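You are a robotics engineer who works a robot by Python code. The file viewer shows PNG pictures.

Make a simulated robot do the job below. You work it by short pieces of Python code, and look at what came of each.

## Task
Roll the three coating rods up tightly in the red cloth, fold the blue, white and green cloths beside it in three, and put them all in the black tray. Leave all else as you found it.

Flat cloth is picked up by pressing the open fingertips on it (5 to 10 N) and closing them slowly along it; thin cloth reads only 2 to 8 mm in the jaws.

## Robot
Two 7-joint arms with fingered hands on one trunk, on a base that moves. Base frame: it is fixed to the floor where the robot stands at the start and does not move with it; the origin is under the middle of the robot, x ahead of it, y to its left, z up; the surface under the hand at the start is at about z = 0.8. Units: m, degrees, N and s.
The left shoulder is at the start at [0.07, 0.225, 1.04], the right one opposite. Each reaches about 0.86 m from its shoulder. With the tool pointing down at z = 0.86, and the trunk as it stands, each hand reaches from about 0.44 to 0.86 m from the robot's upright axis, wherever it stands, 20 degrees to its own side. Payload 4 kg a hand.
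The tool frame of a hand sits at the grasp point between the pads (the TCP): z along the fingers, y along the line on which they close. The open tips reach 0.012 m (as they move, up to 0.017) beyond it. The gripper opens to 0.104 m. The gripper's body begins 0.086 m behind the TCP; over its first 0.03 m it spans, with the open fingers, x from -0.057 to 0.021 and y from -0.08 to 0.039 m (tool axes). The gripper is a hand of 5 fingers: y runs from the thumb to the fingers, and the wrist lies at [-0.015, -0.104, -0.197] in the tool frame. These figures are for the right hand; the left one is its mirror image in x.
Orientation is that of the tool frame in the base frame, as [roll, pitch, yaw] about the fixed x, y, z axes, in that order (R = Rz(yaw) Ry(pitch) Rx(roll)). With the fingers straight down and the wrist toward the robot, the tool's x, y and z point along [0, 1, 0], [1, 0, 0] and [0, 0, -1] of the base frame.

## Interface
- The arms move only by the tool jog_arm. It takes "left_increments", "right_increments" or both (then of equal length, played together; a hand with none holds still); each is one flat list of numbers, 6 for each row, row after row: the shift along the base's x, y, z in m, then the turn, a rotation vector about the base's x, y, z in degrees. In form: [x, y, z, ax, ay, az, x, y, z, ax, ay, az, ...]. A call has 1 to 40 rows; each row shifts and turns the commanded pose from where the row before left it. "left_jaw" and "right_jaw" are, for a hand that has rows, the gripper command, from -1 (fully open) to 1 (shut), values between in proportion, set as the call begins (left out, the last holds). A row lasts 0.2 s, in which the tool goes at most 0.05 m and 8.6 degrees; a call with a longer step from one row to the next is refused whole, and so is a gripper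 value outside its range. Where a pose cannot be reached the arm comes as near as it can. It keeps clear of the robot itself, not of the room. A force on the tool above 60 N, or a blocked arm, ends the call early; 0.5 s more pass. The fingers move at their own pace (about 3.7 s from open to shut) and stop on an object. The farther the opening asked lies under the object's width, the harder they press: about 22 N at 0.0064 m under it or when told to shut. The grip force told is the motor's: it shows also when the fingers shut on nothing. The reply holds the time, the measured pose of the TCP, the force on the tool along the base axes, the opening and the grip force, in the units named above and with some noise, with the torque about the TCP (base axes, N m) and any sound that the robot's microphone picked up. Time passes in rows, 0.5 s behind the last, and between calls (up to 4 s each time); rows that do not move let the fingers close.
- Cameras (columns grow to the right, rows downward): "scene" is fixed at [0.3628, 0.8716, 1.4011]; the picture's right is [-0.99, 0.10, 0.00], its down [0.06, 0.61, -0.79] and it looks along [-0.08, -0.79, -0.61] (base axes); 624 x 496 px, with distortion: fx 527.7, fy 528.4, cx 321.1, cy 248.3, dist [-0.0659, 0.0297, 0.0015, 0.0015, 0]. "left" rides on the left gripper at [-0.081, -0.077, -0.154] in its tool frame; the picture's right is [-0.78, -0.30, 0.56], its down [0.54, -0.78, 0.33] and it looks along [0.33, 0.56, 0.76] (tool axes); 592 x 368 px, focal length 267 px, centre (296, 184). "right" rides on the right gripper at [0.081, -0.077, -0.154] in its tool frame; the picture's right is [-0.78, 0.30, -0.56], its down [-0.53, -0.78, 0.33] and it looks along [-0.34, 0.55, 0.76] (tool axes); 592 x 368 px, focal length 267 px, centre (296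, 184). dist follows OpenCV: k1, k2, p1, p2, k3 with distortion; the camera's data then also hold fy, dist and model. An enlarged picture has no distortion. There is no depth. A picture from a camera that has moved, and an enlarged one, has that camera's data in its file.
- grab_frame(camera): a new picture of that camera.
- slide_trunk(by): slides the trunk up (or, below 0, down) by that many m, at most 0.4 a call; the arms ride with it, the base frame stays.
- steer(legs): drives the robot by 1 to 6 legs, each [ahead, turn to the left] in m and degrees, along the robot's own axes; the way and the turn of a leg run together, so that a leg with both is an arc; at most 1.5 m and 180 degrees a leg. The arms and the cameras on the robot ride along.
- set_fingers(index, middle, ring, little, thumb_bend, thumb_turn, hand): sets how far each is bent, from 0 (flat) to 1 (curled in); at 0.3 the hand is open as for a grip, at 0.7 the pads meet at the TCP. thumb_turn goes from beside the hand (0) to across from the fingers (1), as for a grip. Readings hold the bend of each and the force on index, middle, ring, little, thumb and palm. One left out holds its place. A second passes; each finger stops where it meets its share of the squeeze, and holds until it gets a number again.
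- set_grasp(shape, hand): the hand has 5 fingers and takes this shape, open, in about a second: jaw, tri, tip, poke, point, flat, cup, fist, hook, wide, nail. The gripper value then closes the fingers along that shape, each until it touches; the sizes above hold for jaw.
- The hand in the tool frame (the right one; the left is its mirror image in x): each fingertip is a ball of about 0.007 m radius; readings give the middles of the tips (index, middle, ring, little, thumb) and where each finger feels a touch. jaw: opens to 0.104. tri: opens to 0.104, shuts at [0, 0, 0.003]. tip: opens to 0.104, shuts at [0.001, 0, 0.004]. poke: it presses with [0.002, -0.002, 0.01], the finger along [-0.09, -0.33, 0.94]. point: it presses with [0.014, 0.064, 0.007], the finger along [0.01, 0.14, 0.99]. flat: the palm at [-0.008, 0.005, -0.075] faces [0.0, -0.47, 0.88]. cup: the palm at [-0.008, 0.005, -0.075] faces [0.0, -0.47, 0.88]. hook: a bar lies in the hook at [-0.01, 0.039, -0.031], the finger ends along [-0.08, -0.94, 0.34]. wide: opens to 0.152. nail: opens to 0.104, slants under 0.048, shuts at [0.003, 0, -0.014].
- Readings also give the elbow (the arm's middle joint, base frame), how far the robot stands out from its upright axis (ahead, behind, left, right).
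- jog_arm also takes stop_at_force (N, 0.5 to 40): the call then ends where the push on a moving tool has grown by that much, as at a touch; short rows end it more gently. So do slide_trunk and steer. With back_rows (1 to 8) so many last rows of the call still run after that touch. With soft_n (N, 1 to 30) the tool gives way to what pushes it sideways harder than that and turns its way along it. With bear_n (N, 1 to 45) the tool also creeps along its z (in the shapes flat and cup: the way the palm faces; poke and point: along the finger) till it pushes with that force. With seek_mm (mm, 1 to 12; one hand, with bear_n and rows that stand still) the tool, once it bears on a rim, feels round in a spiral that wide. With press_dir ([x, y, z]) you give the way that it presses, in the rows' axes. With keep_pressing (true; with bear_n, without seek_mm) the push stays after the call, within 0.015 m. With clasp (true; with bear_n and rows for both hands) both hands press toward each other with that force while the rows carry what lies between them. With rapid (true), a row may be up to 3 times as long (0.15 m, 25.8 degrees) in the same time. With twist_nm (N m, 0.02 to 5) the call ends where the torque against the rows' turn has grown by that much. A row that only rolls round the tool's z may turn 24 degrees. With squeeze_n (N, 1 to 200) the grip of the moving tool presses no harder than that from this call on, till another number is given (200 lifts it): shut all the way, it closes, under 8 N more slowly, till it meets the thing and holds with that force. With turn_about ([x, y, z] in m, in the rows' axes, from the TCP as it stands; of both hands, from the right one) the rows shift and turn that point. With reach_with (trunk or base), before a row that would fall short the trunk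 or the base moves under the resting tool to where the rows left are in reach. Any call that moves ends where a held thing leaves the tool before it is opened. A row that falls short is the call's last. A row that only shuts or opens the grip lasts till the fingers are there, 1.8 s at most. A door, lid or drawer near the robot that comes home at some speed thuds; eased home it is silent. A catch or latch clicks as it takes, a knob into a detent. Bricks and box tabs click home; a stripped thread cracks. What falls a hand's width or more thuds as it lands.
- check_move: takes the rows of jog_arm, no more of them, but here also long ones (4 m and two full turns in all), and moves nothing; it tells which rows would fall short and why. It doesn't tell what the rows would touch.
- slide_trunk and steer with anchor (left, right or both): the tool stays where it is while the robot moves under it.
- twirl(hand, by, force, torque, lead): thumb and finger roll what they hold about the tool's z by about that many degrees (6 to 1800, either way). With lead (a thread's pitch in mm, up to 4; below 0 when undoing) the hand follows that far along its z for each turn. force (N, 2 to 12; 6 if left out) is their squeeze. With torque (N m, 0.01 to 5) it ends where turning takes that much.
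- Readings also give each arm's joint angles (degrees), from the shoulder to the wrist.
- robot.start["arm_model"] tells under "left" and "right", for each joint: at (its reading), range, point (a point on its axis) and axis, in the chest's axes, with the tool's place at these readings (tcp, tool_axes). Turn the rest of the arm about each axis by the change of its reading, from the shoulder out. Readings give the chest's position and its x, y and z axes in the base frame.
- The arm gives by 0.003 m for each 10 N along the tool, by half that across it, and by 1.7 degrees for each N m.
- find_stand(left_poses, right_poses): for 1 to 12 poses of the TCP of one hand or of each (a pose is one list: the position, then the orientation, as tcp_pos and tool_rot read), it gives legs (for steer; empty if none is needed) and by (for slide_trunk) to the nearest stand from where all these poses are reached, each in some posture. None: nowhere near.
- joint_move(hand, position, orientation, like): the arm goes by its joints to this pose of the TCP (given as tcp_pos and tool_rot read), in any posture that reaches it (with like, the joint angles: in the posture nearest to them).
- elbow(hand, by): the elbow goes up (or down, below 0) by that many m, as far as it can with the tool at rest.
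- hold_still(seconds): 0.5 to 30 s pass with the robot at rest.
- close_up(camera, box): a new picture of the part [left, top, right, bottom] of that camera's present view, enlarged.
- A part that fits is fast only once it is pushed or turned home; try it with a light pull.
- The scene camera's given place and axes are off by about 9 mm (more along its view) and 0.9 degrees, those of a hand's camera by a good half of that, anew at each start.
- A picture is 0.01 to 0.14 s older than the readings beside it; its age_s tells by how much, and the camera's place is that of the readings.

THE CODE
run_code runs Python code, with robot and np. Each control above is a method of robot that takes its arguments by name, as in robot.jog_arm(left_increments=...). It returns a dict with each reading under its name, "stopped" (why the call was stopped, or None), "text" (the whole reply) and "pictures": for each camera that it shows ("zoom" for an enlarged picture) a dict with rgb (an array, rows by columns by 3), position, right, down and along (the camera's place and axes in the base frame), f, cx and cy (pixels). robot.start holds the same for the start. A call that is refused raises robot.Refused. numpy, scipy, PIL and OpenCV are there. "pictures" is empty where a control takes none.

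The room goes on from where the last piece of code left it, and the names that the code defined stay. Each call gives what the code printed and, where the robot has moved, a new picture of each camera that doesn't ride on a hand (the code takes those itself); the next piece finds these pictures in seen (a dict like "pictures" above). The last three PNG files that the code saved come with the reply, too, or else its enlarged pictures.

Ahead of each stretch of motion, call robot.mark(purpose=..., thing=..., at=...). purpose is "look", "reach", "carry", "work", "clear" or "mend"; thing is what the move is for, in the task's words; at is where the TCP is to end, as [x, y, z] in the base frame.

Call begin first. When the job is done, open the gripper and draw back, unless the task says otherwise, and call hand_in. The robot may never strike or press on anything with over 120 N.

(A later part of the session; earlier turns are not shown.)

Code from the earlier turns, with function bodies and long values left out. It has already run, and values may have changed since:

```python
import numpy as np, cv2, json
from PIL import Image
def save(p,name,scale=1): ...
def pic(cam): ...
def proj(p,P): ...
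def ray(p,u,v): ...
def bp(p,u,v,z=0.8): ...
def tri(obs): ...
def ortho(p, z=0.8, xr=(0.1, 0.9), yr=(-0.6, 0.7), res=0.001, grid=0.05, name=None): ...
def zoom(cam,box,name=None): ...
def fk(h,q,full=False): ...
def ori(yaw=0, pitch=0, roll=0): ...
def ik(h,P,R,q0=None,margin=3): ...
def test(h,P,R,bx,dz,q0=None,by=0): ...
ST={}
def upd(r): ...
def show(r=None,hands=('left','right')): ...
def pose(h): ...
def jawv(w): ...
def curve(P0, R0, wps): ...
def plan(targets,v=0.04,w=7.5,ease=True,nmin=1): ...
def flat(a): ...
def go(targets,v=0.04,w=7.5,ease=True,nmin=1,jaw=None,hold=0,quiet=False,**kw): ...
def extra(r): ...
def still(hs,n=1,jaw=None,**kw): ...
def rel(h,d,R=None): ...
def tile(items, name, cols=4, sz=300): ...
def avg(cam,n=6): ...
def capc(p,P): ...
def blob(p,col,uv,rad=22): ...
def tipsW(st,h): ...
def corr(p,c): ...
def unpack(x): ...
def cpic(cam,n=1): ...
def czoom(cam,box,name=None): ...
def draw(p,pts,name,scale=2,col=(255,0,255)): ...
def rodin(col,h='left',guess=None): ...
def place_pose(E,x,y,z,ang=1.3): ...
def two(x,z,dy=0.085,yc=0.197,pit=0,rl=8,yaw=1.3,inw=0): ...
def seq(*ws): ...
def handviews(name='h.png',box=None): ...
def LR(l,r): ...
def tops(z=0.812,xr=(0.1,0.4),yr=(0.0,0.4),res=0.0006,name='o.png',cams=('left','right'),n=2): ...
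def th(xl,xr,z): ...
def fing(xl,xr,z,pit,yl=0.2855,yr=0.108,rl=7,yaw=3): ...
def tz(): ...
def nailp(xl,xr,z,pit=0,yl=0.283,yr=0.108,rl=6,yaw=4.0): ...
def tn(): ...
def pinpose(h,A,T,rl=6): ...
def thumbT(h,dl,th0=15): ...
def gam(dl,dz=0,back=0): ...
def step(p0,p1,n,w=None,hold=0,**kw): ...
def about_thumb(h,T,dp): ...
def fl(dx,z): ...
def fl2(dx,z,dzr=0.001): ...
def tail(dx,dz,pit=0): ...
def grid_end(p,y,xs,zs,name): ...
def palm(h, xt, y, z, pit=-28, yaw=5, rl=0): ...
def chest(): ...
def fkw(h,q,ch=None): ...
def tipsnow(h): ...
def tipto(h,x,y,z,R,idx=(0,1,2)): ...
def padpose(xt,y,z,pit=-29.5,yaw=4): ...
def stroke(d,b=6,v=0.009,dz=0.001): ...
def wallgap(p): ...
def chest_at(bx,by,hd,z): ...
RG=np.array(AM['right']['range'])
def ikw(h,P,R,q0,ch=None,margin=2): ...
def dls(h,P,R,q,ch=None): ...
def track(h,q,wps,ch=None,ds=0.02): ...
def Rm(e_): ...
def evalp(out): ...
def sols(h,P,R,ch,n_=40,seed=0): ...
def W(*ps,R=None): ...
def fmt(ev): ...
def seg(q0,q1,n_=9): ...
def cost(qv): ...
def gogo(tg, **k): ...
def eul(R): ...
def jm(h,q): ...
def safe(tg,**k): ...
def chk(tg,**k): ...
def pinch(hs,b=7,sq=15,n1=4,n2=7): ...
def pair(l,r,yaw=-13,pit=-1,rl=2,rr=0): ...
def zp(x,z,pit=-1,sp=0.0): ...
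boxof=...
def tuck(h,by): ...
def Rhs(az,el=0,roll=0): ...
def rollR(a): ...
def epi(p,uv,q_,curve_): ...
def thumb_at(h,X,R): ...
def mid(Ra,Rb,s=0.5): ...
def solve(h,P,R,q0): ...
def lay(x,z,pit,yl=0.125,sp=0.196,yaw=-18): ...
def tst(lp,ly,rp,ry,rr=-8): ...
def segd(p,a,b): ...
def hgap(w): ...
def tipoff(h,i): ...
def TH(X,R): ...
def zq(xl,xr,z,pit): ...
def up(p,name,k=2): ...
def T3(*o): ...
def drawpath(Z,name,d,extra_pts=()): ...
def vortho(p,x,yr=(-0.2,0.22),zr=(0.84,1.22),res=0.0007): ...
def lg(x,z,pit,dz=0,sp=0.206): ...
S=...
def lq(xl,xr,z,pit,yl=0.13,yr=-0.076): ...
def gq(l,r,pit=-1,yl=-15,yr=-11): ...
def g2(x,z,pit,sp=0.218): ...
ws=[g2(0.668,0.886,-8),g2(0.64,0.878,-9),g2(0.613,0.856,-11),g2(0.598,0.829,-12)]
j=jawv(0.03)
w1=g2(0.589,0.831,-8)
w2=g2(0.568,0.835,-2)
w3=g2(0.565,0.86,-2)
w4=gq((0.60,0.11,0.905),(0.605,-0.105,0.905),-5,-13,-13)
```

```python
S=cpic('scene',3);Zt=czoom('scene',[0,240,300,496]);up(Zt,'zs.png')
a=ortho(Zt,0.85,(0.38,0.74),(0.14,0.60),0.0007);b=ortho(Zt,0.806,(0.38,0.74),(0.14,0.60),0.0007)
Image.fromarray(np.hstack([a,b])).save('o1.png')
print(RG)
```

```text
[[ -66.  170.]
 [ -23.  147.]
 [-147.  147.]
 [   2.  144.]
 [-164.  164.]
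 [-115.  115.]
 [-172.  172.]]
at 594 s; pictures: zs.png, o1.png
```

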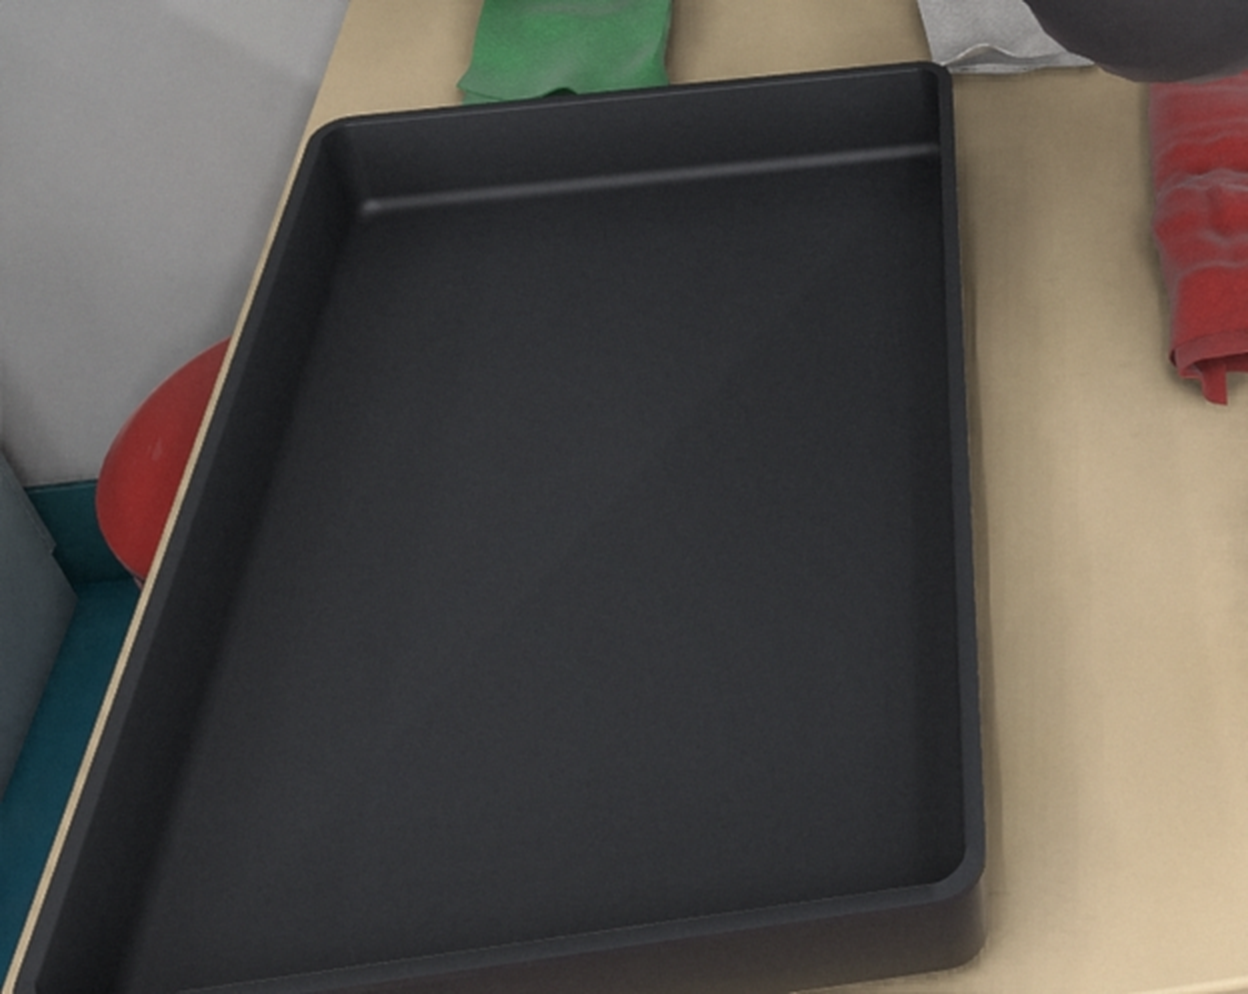

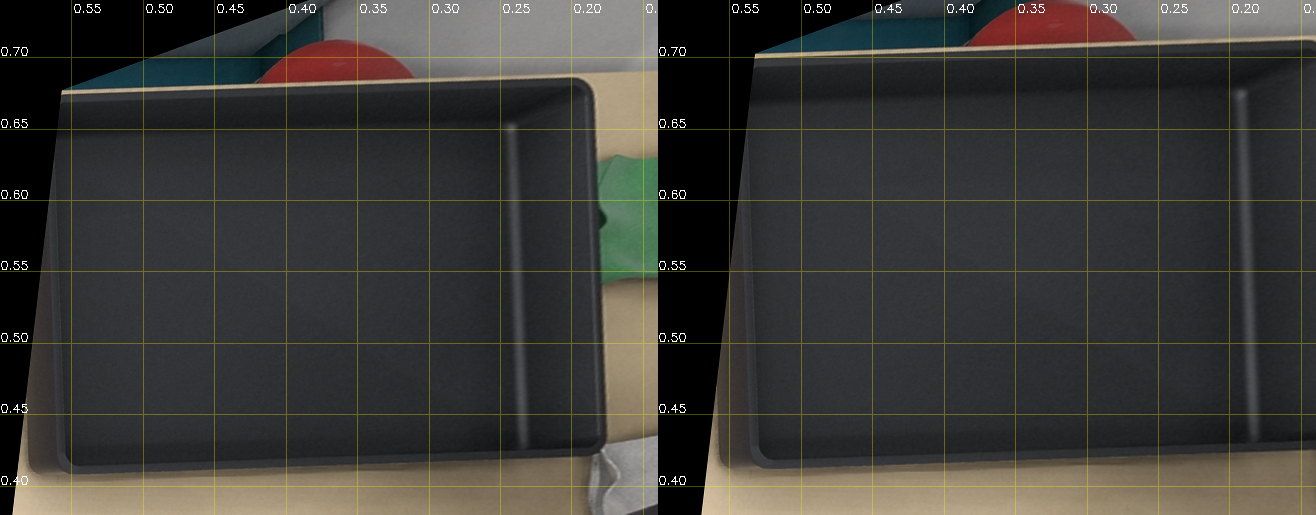

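```python
def best(h,P,R,ch,n=9):
    # scan the elbow swivel by seeding; return the posture with the best margins
    res=[]
    for q3 in (-5,-20,-35,-50,-65,-80):
        q=np.array([30,10 if h=='right' else 25,q3,80,0,-55,45.]);
        for k in range(4): q,er=dls(h,np.array(P,float),R,q,ch)
        if er<0.002:
            pts=fkw(h,q,ch)[2];mg=np.minimum(q-RG[:,0],RG[:,1]-q);res.append((round(float(mg.min())),int(mg.argmin())+1,round(float(wallgap(pts[3])-0.06),3),q.round(0).tolist(),pts[3].round(2).tolist()))
    if not res: return None
    return max(res,key=lambda r:min(r[0],20)/400+min(r[2],0.05))
for hd in (-14,-5,3,10):
    ch=chest_at(-0.009,0.124,hd,1.317);print('heading',hd)
    for n,h,P,yw in [('gR','right',(0.612,-0.10,0.815),5),('gL','left',(0.607,0.10,0.815),-5),('tR','right',(0.62,0.268,0.82),5),('tR20','right',(0.62,0.268,0.82),20),('tL','left',(0.613,0.47,0.82),-5),('wR','right',(0.405,-0.095,0.815),5),('wL','left',(0.395,0.095,0.815),-5)]:
        print('  ',n,best(h,P,ori(yw,-1,0),ch))
```

```text
heading -14
   gR (27, 2, 0.08, [35.0, 4.0, -34.0, 55.0, 17.0, -47.0, 8.0], [0.2, -0.17, 1.06])
   gL (29, 2, 0.566, [22.0, 6.0, -27.0, 75.0, -8.0, -61.0, 39.0], [0.26, 0.31, 1.02])
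   tR None
   tR20 None
   tL (66, 4, 0.792, [4.0, 45.0, -8.0, 78.0, 40.0, -42.0, 9.0], [0.21, 0.54, 1.08])
   wR (37, 2, 0.078, [-2.0, 14.0, -24.0, 105.0, 6.0, -59.0, 9.0], [-0.0, -0.18, 0.99])
   wL (34, 2, 0.633, [-5.0, 11.0, -41.0, 108.0, -25.0, -74.0, 54.0], [0.11, 0.38, 0.99])
heading -5
   gR (37, 2, 0.064, [28.0, 14.0, -27.0, 68.0, 17.0, -51.0, 11.0], [0.2, -0.19, 1.04])
   gL (20, 2, 0.554, [27.0, -3.0, -33.0, 65.0, -9.0, -58.0, 37.0], [0.25, 0.3, 1.03])
   tR None
   tR20 None
   tL (60, 2, 0.78, [19.0, 37.0, -19.0, 72.0, 38.0, -45.0, 5.0], [0.2, 0.53, 1.07])
   wR (34, 4, 0.061, [-10.0, 18.0, -16.0, 110.0, 6.0, -58.0, 13.0], [-0.0, -0.2, 1.0])
   wL (30, 2, 0.622, [0.0, 7.0, -47.0, 103.0, -24.0, -72.0, 50.0], [0.1, 0.36, 0.99])
heading 3
   gR (44, 2, 0.052, [20.0, 21.0, -20.0, 76.0, 17.0, -52.0, 14.0], [0.21, -0.2, 1.03])
   gL (20, 2, 0.58, [41.0, -3.0, -60.0, 54.0, 5.0, -54.0, 51.0], [0.28, 0.33, 1.08])
   tR (4, 2, 0.289, [49.0, -19.0, -61.0, 27.0, 2.0, -48.0, 60.0], [0.31, 0.04, 1.12])
   tR20 (10, 2, 0.258, [50.0, -13.0, -66.0, 33.0, 16.0, -42.0, 42.0], [0.32, 0.01, 1.12])
   tL (52, 2, 0.767, [29.0, 29.0, -28.0, 64.0, 37.0, -45.0, 1.0], [0.2, 0.51, 1.07])
   wR (29, 4, 0.049, [-18.0, 20.0, -8.0, 115.0, 6.0, -56.0, 16.0], [0.0, -0.21, 1.02])
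   wL (26, 2, 0.614, [4.0, 3.0, -53.0, 98.0, -22.0, -71.0, 48.0], [0.09, 0.36, 0.99])
heading 10
   gR (49, 2, 0.043, [12.0, 26.0, -13.0, 82.0, 18.0, -53.0, 16.0], [0.21, -0.21, 1.03])
   gL (11, 2, 0.562, [46.0, -12.0, -68.0, 41.0, 10.0, -48.0, 51.0], [0.27, 0.31, 1.1])
   tR (17, 2, 0.258, [45.0, -6.0, -59.0, 45.0, 2.0, -56.0, 62.0], [0.33, 0.01, 1.09])
   tR20 (21, 2, 0.236, [44.0, -2.0, -58.0, 48.0, 10.0, -49.0, 44.0], [0.33, -0.01, 1.09])
   tL (44, 2, 0.753, [37.0, 21.0, -34.0, 55.0, 37.0, -43.0, -3.0], [0.2, 0.5, 1.08])
   wR (26, 4, 0.033, [-26.0, 22.0, -2.0, 118.0, 6.0, -53.0, 21.0], [0.01, -0.23, 1.03])
   wL (23, 2, 0.611, [8.0, 0.0, -59.0, 93.0, -20.0, -70.0, 47.0], [0.08, 0.35, 0.99])
at 594 s; pictures: none, as the robot has not moved
```

```python
robot.mark(purpose='reach',thing='green cloth (folded)',at=[0.608,0.10,0.818])
w1=gq((0.607,0.101,0.85),(0.613,-0.099,0.85),-1,-4,1);w2=gq((0.608,0.100,0.82),(0.614,-0.098,0.819),-1,-3,2)
print(hgap(w2))
if safe(seq(w1,w2),v=0.016):
    j=jawv(0.052)
    gogo(seq(w1,w2),v=0.016,jaw={'left':j,'right':j})
    still(['left','right'],4,bear_n=9,press_dir=[0,0,-1])
    for h in ('left','right'): print(tipsW(ST,h).round(3).tolist())
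    L,Rr=handviews('h.png');print(ST['right_elbow'])
```

```text
[0.017 0.087 0.086]
left er 0.000 mg 44 j2 wall 0.381 ez 1.07 ey 0.38..0.42 [ 37.  21. -59.  75.   8. -61.  66.]
right er 0.000 mg 30 j2 wall 0.057 ez 1.06 ey -0.20..-0.19 [ 39.   7. -43.  55.  19. -46.  18.]
every row is in reach
t 595.9 stopped None base [-0.0094, 0.1244, -14.0] chest z 1.3174
  left [0.6075, 0.1, 0.8196] [179.0, 2.2, 87.2] F [0.4, -0.2, -0.1] w 0.0506 g 0.1 ff [0.0, 0.0, 0.1, 0.1, 0.0, 0.0] q [36.5, 20.6, -59.1, 75.1, 7.8, -61.3, 66.6]
  right [0.6137, -0.0976, 0.8192] [178.9, 0.2, 91.9] F [0.3, -0.8, 1.1] w 0.0515 g 0.1 ff [0.0, 0.0, 0.0, 0.0, 0.0, 0.0] q [39.1, 7.3, -44.0, 55.0, 18.9, -46.1, 19.2]
t 597.2 stopped None base [-0.0094, 0.1244, -14.0] chest z 1.3175
  left [0.6083, 0.0999, 0.8152] [178.6, 2.3, 87.1] F [1.0, 0.3, 7.6] w 0.0509 g 0.0 ff [0.0, 0.0, 0.1, 0.1, 0.0, 0.0] q [36.3, 20.1, -59.1, 73.7, 7.1, -60.1, 66.8]
  right [0.6137, -0.0973, 0.8146] [178.9, 0.2, 92.0] F [-0.6, -0.7, 6.9] w 0.0517 g 0.0 ff [0.0, 0.1, 0.0, 0.0, 0.0, 0.1] q [39.3, 6.7, -44.0, 53.0, 19.1, -44.9, 18.7]
[[0.641, 0.093, 0.813], [0.642, 0.109, 0.812], [0.643, 0.125, 0.815], [0.646, 0.142, 0.826], [0.574, 0.102, 0.811]]
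[[0.647, -0.09, 0.811], [0.647, -0.108, 0.811], [0.648, -0.123, 0.816], [0.649, -0.138, 0.828], [0.58, -0.1, 0.811]]
[0.211, -0.185, 1.072]
at 597 s; pictures: scene, h.png
```

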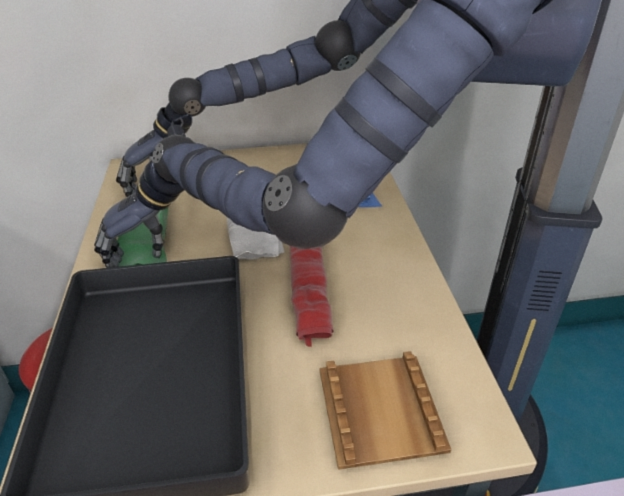

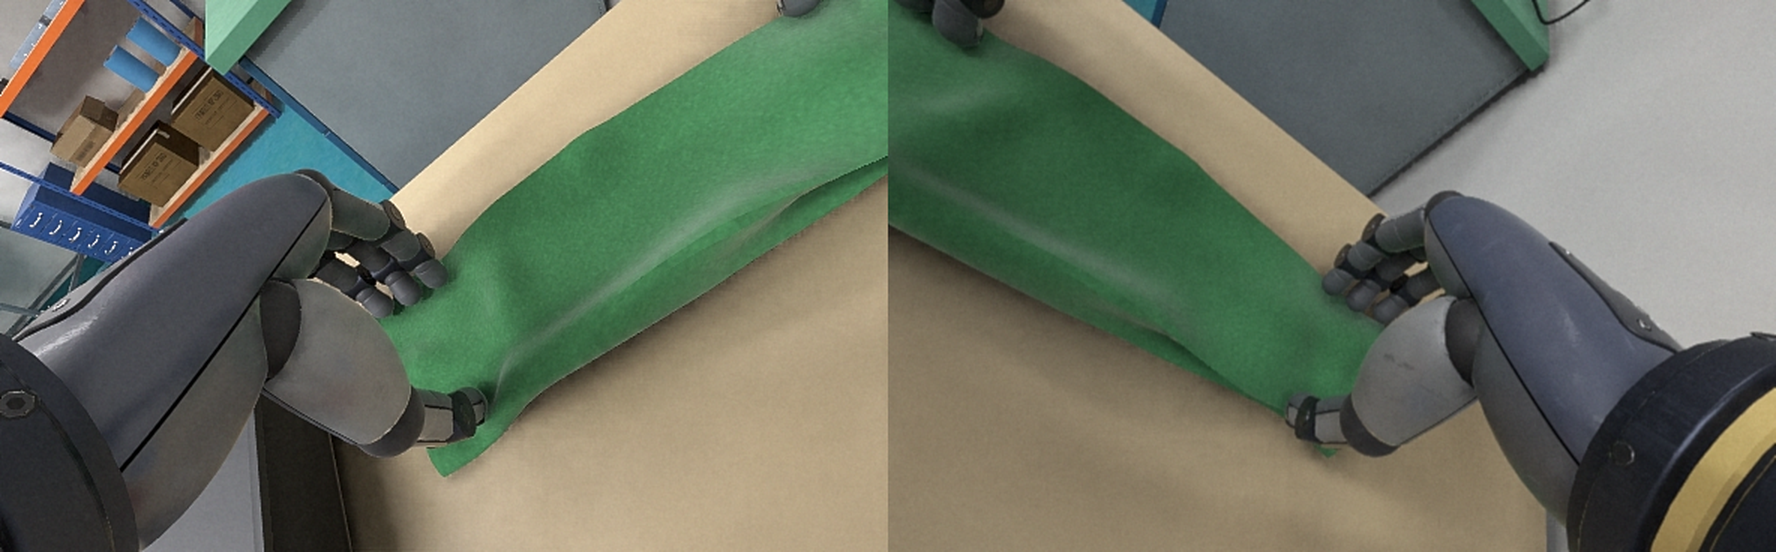

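```python
robot.mark(purpose='carry',thing='green cloth (folded) to the black tray',at=[0.613,0.47,0.822])
still(['left','right'],8,jaw={'left':1,'right':1},bear_n=9,squeeze_n=15,press_dir=[0,0,-1])
PL,_=pose('left');PR,_=pose('right')
gogo({'left':[(PL+[0,0.001,0.05],None)],'right':[(PR+[0,-0.001,0.05],None)]},v=0.012)
L,Rr=handviews('h.png')
Zs=czoom('scene',boxof(S,[0.61,0.0,0.84],65));up(Zs,'zs.png')
```

```text
t 601.5 stopped None base [-0.0094, 0.1244, -14.0] chest z 1.3174
  left [0.6075, 0.0992, 0.816] [178.7, 2.4, 87.1] F [-1.3, -1.1, 9.4] w 0.0 g 14.9 ff [0.0, 0.0, 0.0, 0.1, 0.0, 0.1] q [36.4, 20.1, -59.0, 73.7, 7.4, -60.1, 66.6]
  right [0.6142, -0.0961, 0.8153] [178.5, 0.2, 92.0] F [-0.9, -0.1, 8.8] w 0.0 g 15.2 ff [0.0, 0.0, 0.1, 0.0, 0.0, 0.0] q [39.3, 6.6, -44.0, 52.9, 18.8, -44.4, 18.8]
t 603.1 stopped None base [-0.0094, 0.1244, -14.0] chest z 1.3174
  left [0.6076, 0.1004, 0.86] [179.0, 2.2, 87.2] F [0.3, 0.3, 1.1] w 0.0 g 15.2 ff [0.0, 0.0, 0.0, 0.0, 0.0, 0.1] q [37.6, 22.5, -57.0, 81.9, 10.0, -67.4, 64.5]
  right [0.6141, -0.0988, 0.8595] [178.9, 0.2, 91.9] F [0.6, 0.4, -1.7] w 0.0 g 14.8 ff [0.0, 0.0, 0.1, 0.1, 0.0, 0.1] q [39.5, 9.4, -42.8, 62.9, 19.4, -53.2, 19.7]
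at 603 s; pictures: scene, h.png, zs.png
```

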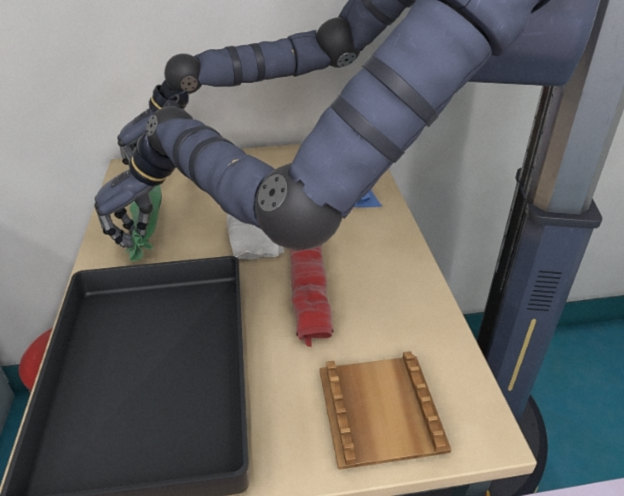

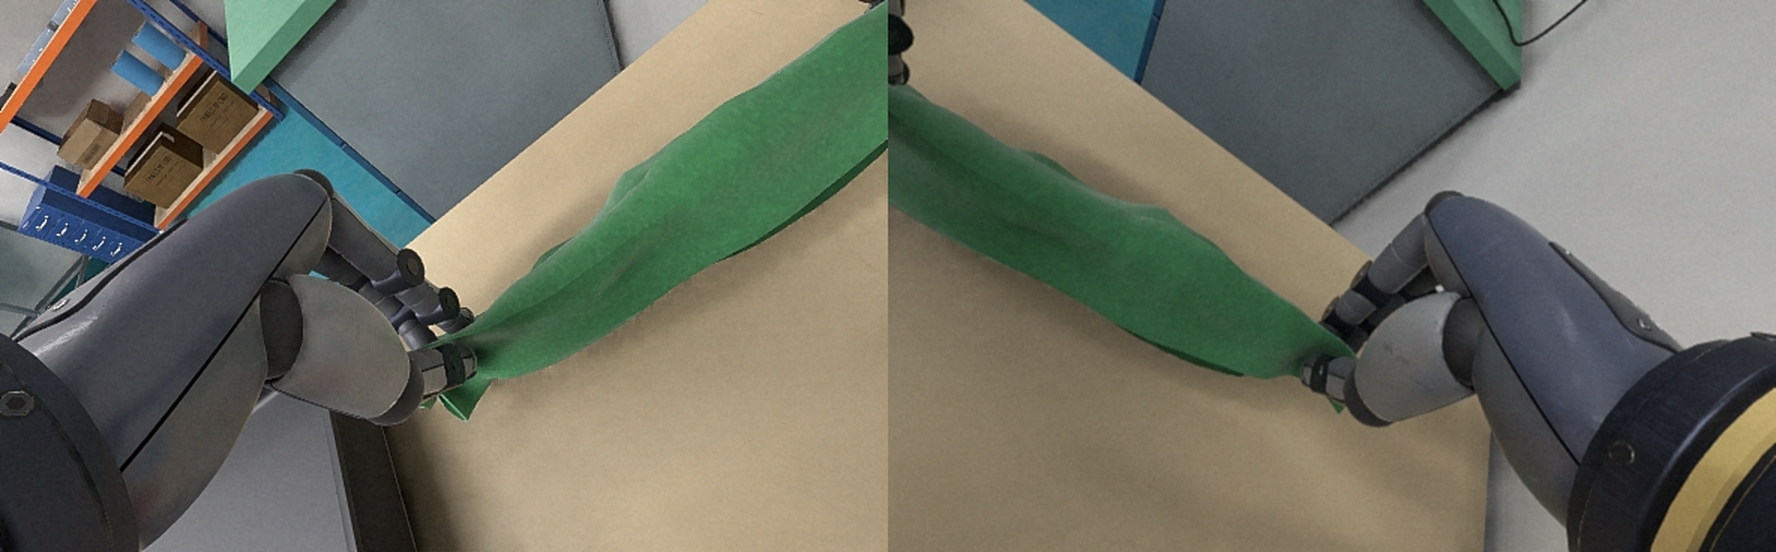

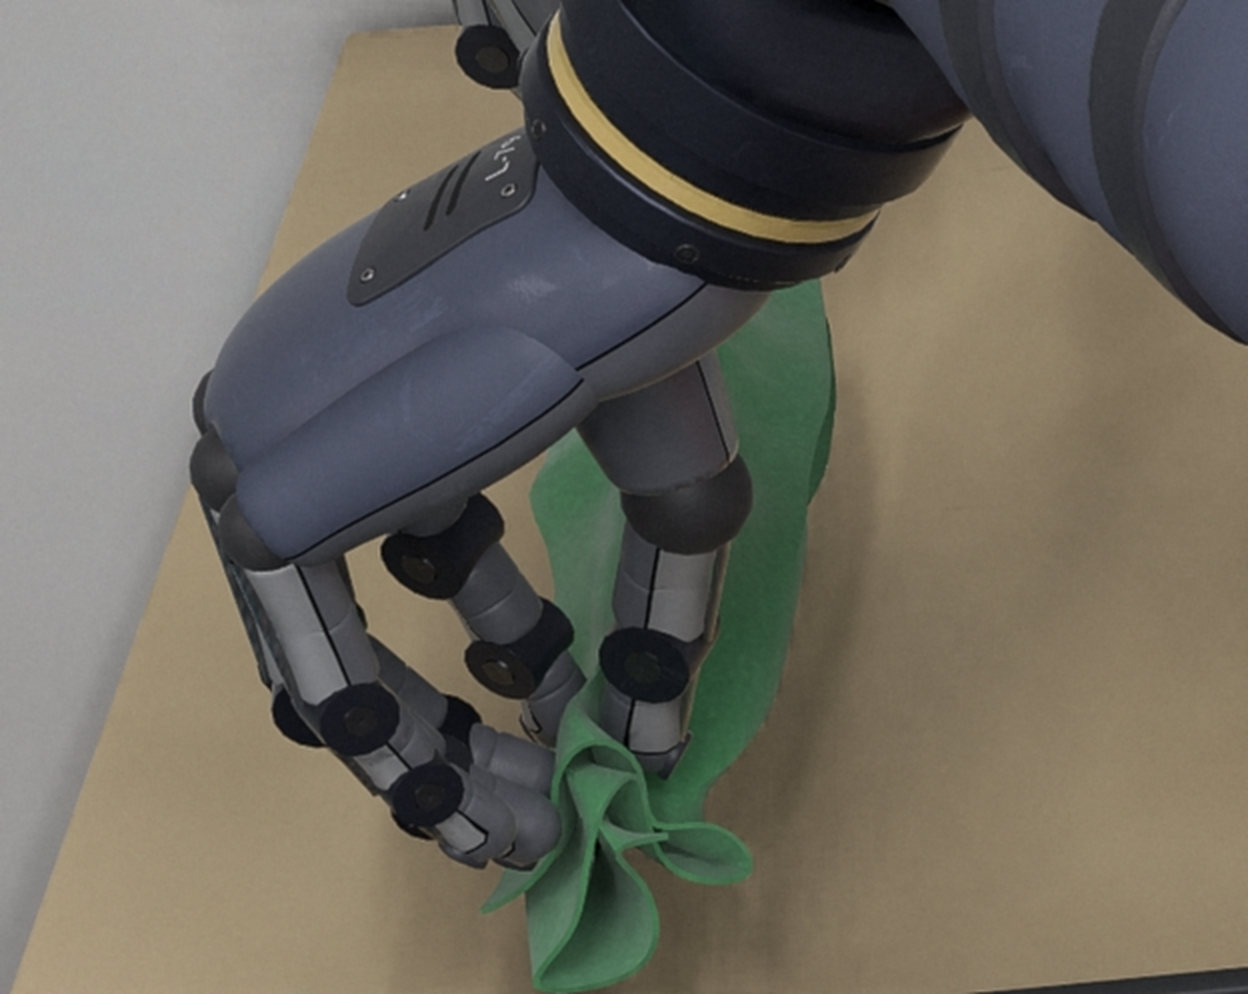

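```python
PL,RL=pose('left');PR,RR=pose('right')
tg=seq(gq((0.606,0.106,0.925),(0.612,-0.093,0.925),-3,-3,2))
if safe(tg,v=0.02):
    gogo(tg,v=0.02)
    r=upd(robot.steer(legs=[[0,25]]));show();extra(r)
    L,Rr=handviews('h.png')
    ws=[gq((0.606,0.462,0.915),(0.622,0.264,0.915),-3,0,5),gq((0.612,0.469,0.87),(0.620,0.270,0.87),-2,-2,3),gq((0.612,0.469,0.825),(0.620,0.270,0.825),-1,-2,3)]
    print(safe(seq(*ws),v=0.02))
```

```text
left er 0.000 mg 39 j6 wall 0.383 ez 1.08 ey 0.39..0.40 [ 40.  26. -55.  92.  12. -76.  64.]
right er 0.000 mg 33 j2 wall 0.039 ez 1.07 ey -0.21..-0.20 [ 41.  12. -42.  75.  20. -62.  22.]
every row is in reach
t 604.5 stopped None base [-0.0094, 0.1244, -14.0] chest z 1.3168
  left [0.6058, 0.1064, 0.9251] [176.9, 2.1, 86.8] F [-0.6, -0.8, -0.1] w 0.0 g 15.4 ff [0.0, 0.0, 0.0, 0.1, 0.0, 0.1] q [40.3, 26.2, -55.7, 92.6, 12.4, -75.7, 63.8]
  right [0.6117, -0.0934, 0.9245] [177.1, -0.4, 92.3] F [-0.3, 1.0, -1.5] w 0.0 g 15.0 ff [0.1, 0.0, 0.0, 0.0, 0.1, 0.0] q [40.4, 11.9, -41.1, 74.6, 20.4, -62.2, 21.2]
t 606.4 stopped None base [-0.0099, 0.1242, 10.8] chest z 1.3168
  left [0.5584, 0.366, 0.9252] [176.9, 2.0, 111.5] F [-0.5, -1.1, 1.7] w 0.0 g 14.8 ff [0.0, 0.0, 0.0, 0.0, 0.0, 0.1] q [40.3, 26.2, -55.6, 92.5, 12.5, -75.6, 63.7]
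  right [0.6474, 0.1869, 0.9245] [176.7, -0.3, 117.1] F [-1.1, 1.0, 0.6] w 0.0 g 14.9 ff [0.1, 0.0, 0.0, 0.0, 0.0, 0.1] q [40.2, 11.9, -41.2, 74.9, 19.9, -61.9, 21.3]
left er 0.000 mg 44 j6 wall 0.591 ez 1.10 ey 0.54..0.57 [ 46.  27. -59.  55.  48. -36.  14.]
right er 0.000 mg 14 j2 wall 0.146 ez 1.07 ey -0.08..0.02 [ 41.  -9. -45.  46.  -9. -58.  57.]
every row is in reach
True
at 606 s; pictures: scene, h.png
```

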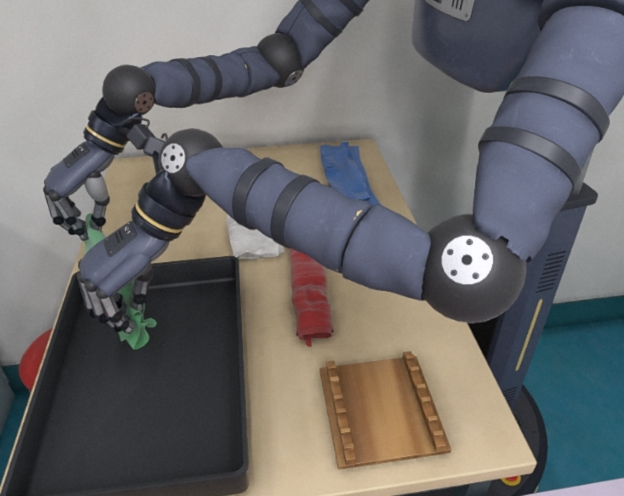

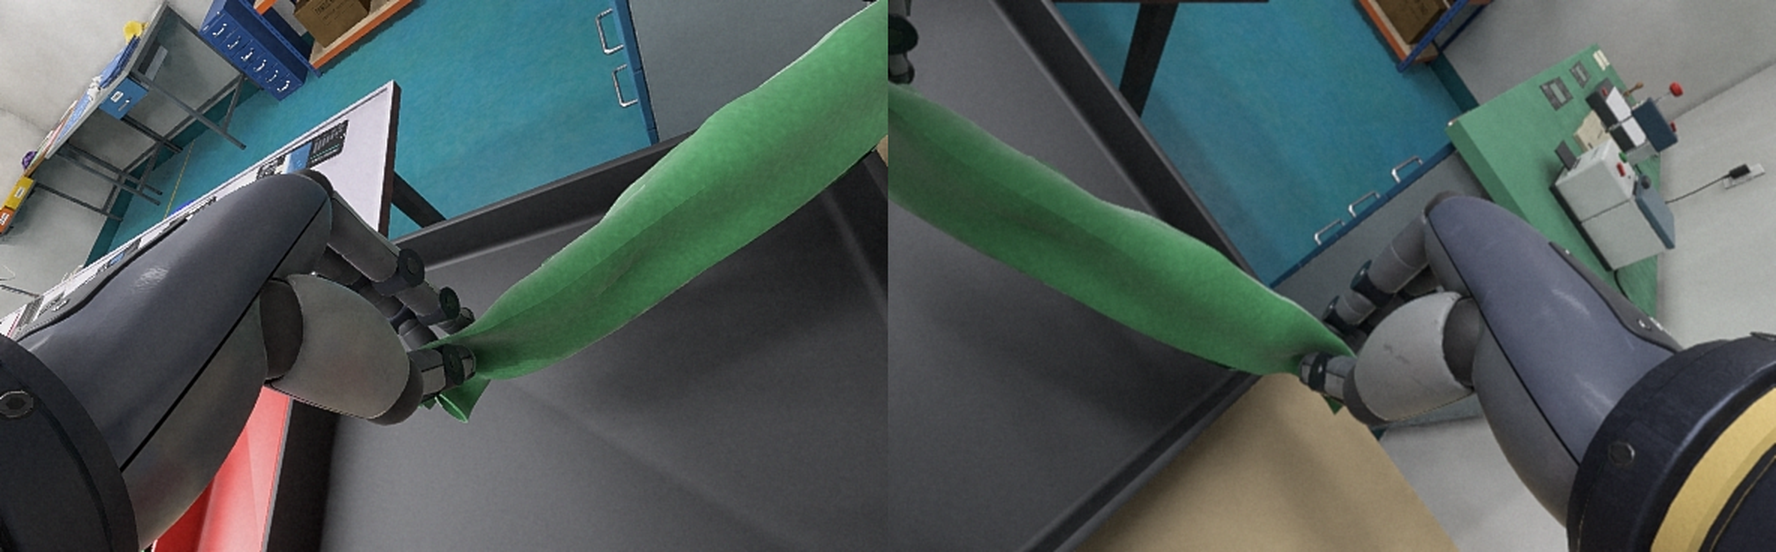

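```python
ws=[gq((0.608,0.462,0.915),(0.626,0.264,0.915),-3,0,5),gq((0.620,0.469,0.87),(0.628,0.270,0.87),-2,-2,3),gq((0.611,0.469,0.827),(0.619,0.270,0.827),-1,-2,3)]
if safe(seq(*ws),v=0.016):
    gogo(seq(*ws),v=0.016)
    L,Rr=handviews('h.png')
    Zs=czoom('scene',boxof(S,[0.61,0.38,0.83],110));up(Zs,'zs.png')
```

```text
left er 0.000 mg 44 j6 wall 0.591 ez 1.10 ey 0.54..0.57 [ 46.  27. -59.  55.  47. -37.  14.]
right er 0.000 mg 14 j2 wall 0.146 ez 1.07 ey -0.08..0.02 [ 40.  -9. -45.  47.  -9. -59.  57.]
every row is in reach
t 609.7 stopped None base [-0.0099, 0.1242, 10.8] chest z 1.3172
  left [0.6108, 0.4691, 0.828] [178.7, 1.9, 87.8] F [0.2, -0.3, 1.1] w 0.0 g 15.0 ff [0.1, 0.0, 0.1, 0.1, 0.0, 0.0] q [45.3, 27.3, -57.4, 55.9, 46.3, -37.1, 13.7]
  right [0.6185, 0.2705, 0.8272] [178.7, 0.1, 93.2] F [0.5, -0.5, 1.7] w 0.0 g 14.8 ff [0.0, 0.0, 0.1, 0.0, 0.0, 0.0] q [49.4, -3.0, -70.4, 46.7, 9.5, -58.4, 70.4]
at 610 s; pictures: scene, h.png, zs.png
```

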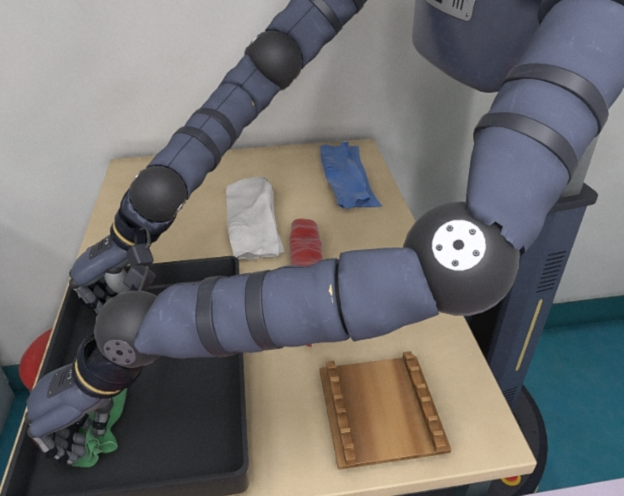

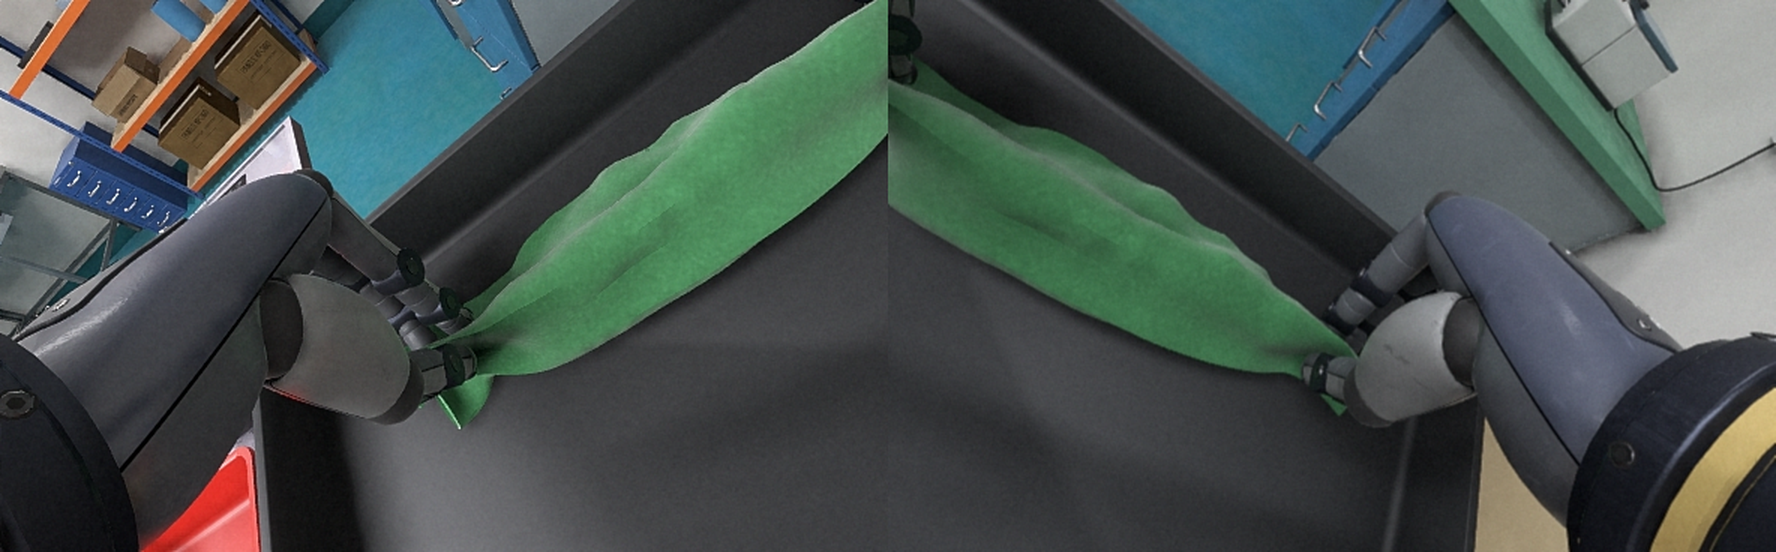

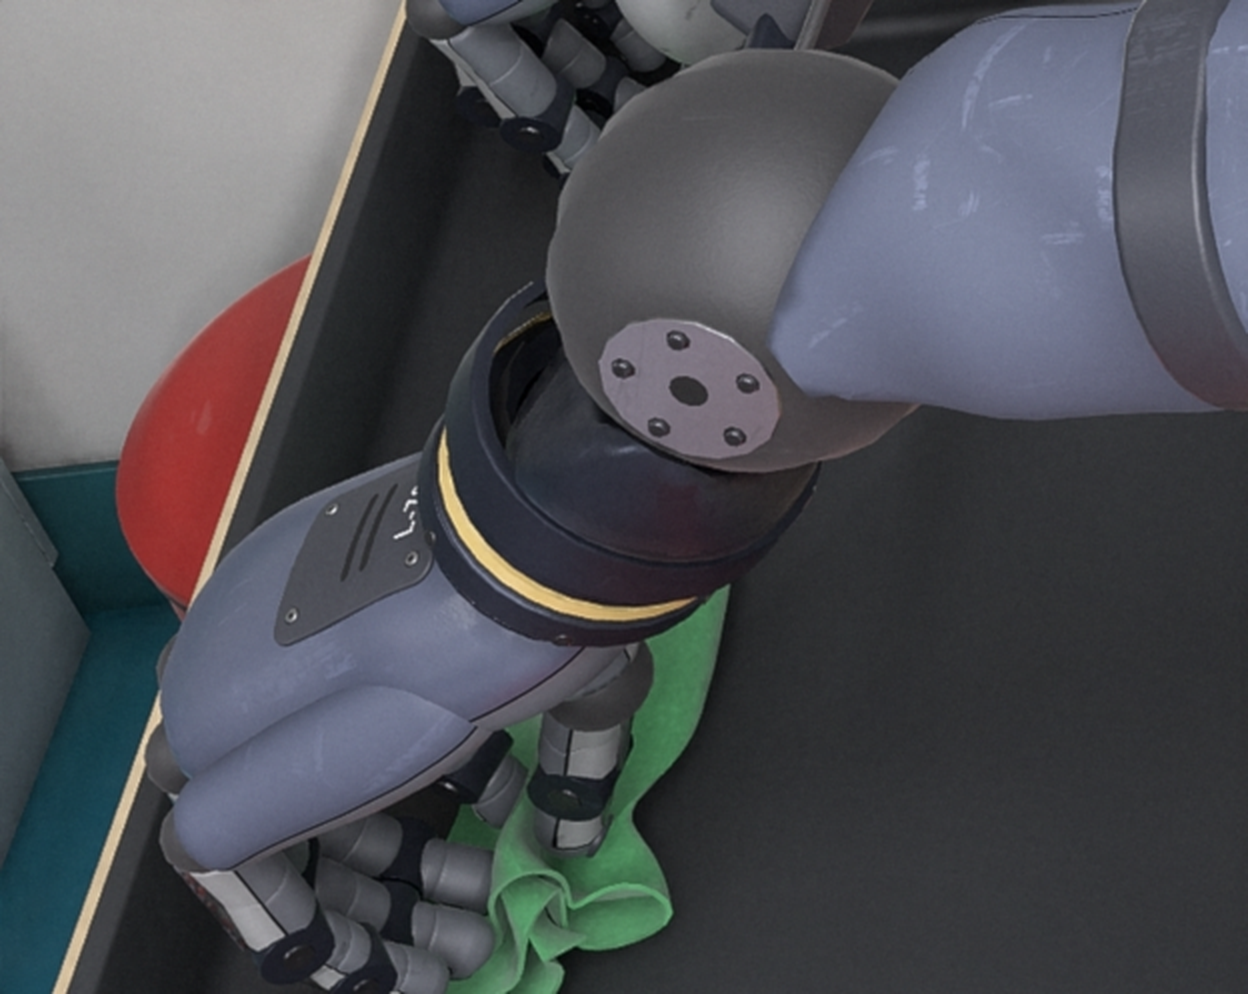

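```python
robot.mark(purpose='clear',thing='green cloth (spread and let go)',at=[0.60,0.46,0.92])
still(['left','right'],4,bear_n=5,press_dir=[0,0,-1])
j=jawv(0.052)
still(['left','right'],9,jaw={'left':j,'right':j},bear_n=5,press_dir=[0,0,-1])
for h in ('left','right'): print(tipsW(ST,h).round(3).tolist())
L,Rr=handviews('h.png')
```

```text
t 610.9 stopped None base [-0.0099, 0.1242, 10.8] chest z 1.3172
  left [0.6109, 0.4699, 0.8233] [178.7, 1.9, 87.9] F [-0.3, -0.2, 0.5] w 0.0 g 14.7 ff [0.0, 0.1, 0.0, 0.0, 0.0, 0.0] q [45.3, 26.9, -57.4, 54.9, 46.5, -36.5, 13.2]
  right [0.6189, 0.2707, 0.8242] [178.7, 0.2, 93.2] F [0.1, -0.7, 2.3] w 0.0 g 15.1 ff [0.0, 0.0, 0.1, 0.0, 0.0, 0.1] q [49.3, -3.3, -70.4, 45.9, 9.3, -57.8, 70.3]
t 614.1 stopped None base [-0.0099, 0.1242, 10.8] chest z 1.3172
  left [0.6111, 0.469, 0.8195] [178.7, 1.8, 87.8] F [-1.6, 0.2, 5.4] w 0.052 g 0.1 ff [0.0, 1.2, 0.0, 0.0, 0.0, 0.0] q [45.2, 26.2, -57.4, 53.6, 46.8, -35.8, 12.5]
  right [0.6184, 0.2706, 0.8193] [178.7, 0.1, 93.2] F [-0.6, -0.3, 2.4] w 0.0518 g 0.0 ff [0.1, 0.1, 0.1, 0.0, 0.1, 0.0] q [49.1, -4.0, -70.4, 44.3, 9.0, -56.7, 70.5]
[[0.644, 0.462, 0.816], [0.645, 0.479, 0.816], [0.646, 0.495, 0.819], [0.647, 0.511, 0.83], [0.577, 0.47, 0.817]]
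[[0.651, 0.279, 0.816], [0.652, 0.262, 0.815], [0.653, 0.245, 0.821], [0.656, 0.23, 0.832], [0.585, 0.269, 0.815]]
at 614 s; pictures: scene, h.png
```

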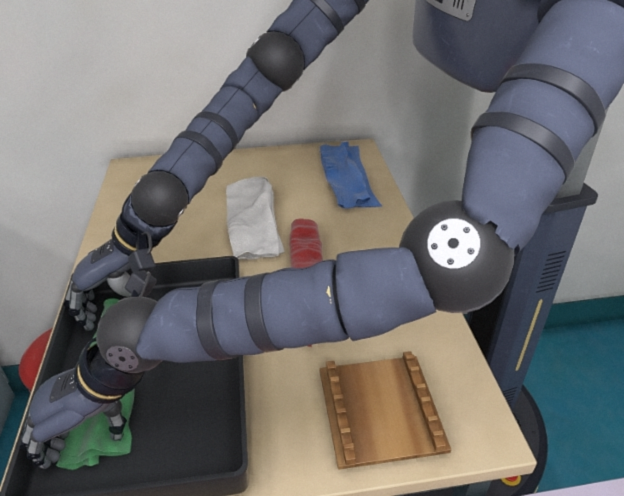

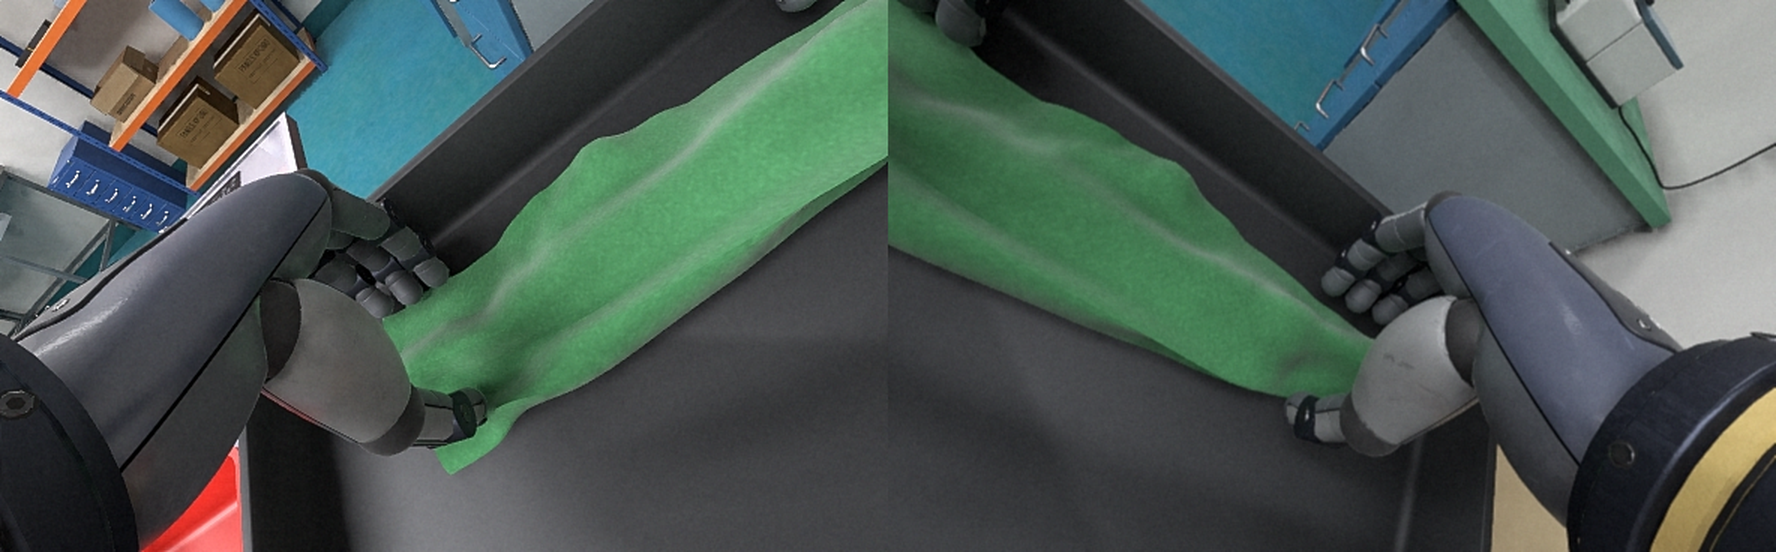

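```python
gogo(seq(gq((0.607,0.469,0.872),(0.615,0.272,0.872),-2,-2,3)),v=0.014)
L,Rr=handviews('h.png')
Zr=czoom('right',boxof(Rr,[0.615,0.29,0.815],110));up(Zr,'zr.png')
b=ortho(L,0.815,(0.50,0.70),(0.19,0.55),0.0005)
c=ortho(Rr,0.815,(0.50,0.70),(0.19,0.55),0.0005)
Image.fromarray(np.hstack([b,c])).save('o1.png')
```

```text
t 615.6 stopped None base [-0.0099, 0.1242, 10.8] chest z 1.3172
  left [0.6069, 0.4694, 0.8693] [178.3, 2.2, 88.2] F [0.0, -0.2, -0.1] w 0.052 g 0.2 ff [0.0, 0.1, 0.0, 0.0, 0.0, 0.0] q [45.7, 31.4, -55.7, 65.5, 44.4, -43.2, 18.3]
  right [0.6153, 0.2716, 0.8715] [178.2, -0.1, 92.7] F [-0.3, 0.0, -1.4] w 0.0518 g 0.1 ff [0.0, 0.0, 0.1, 0.0, 0.1, 0.0] q [52.3, 1.0, -72.4, 57.6, 12.9, -66.3, 72.0]
at 616 s; pictures: scene, h.png, zr.png, o1.png
```

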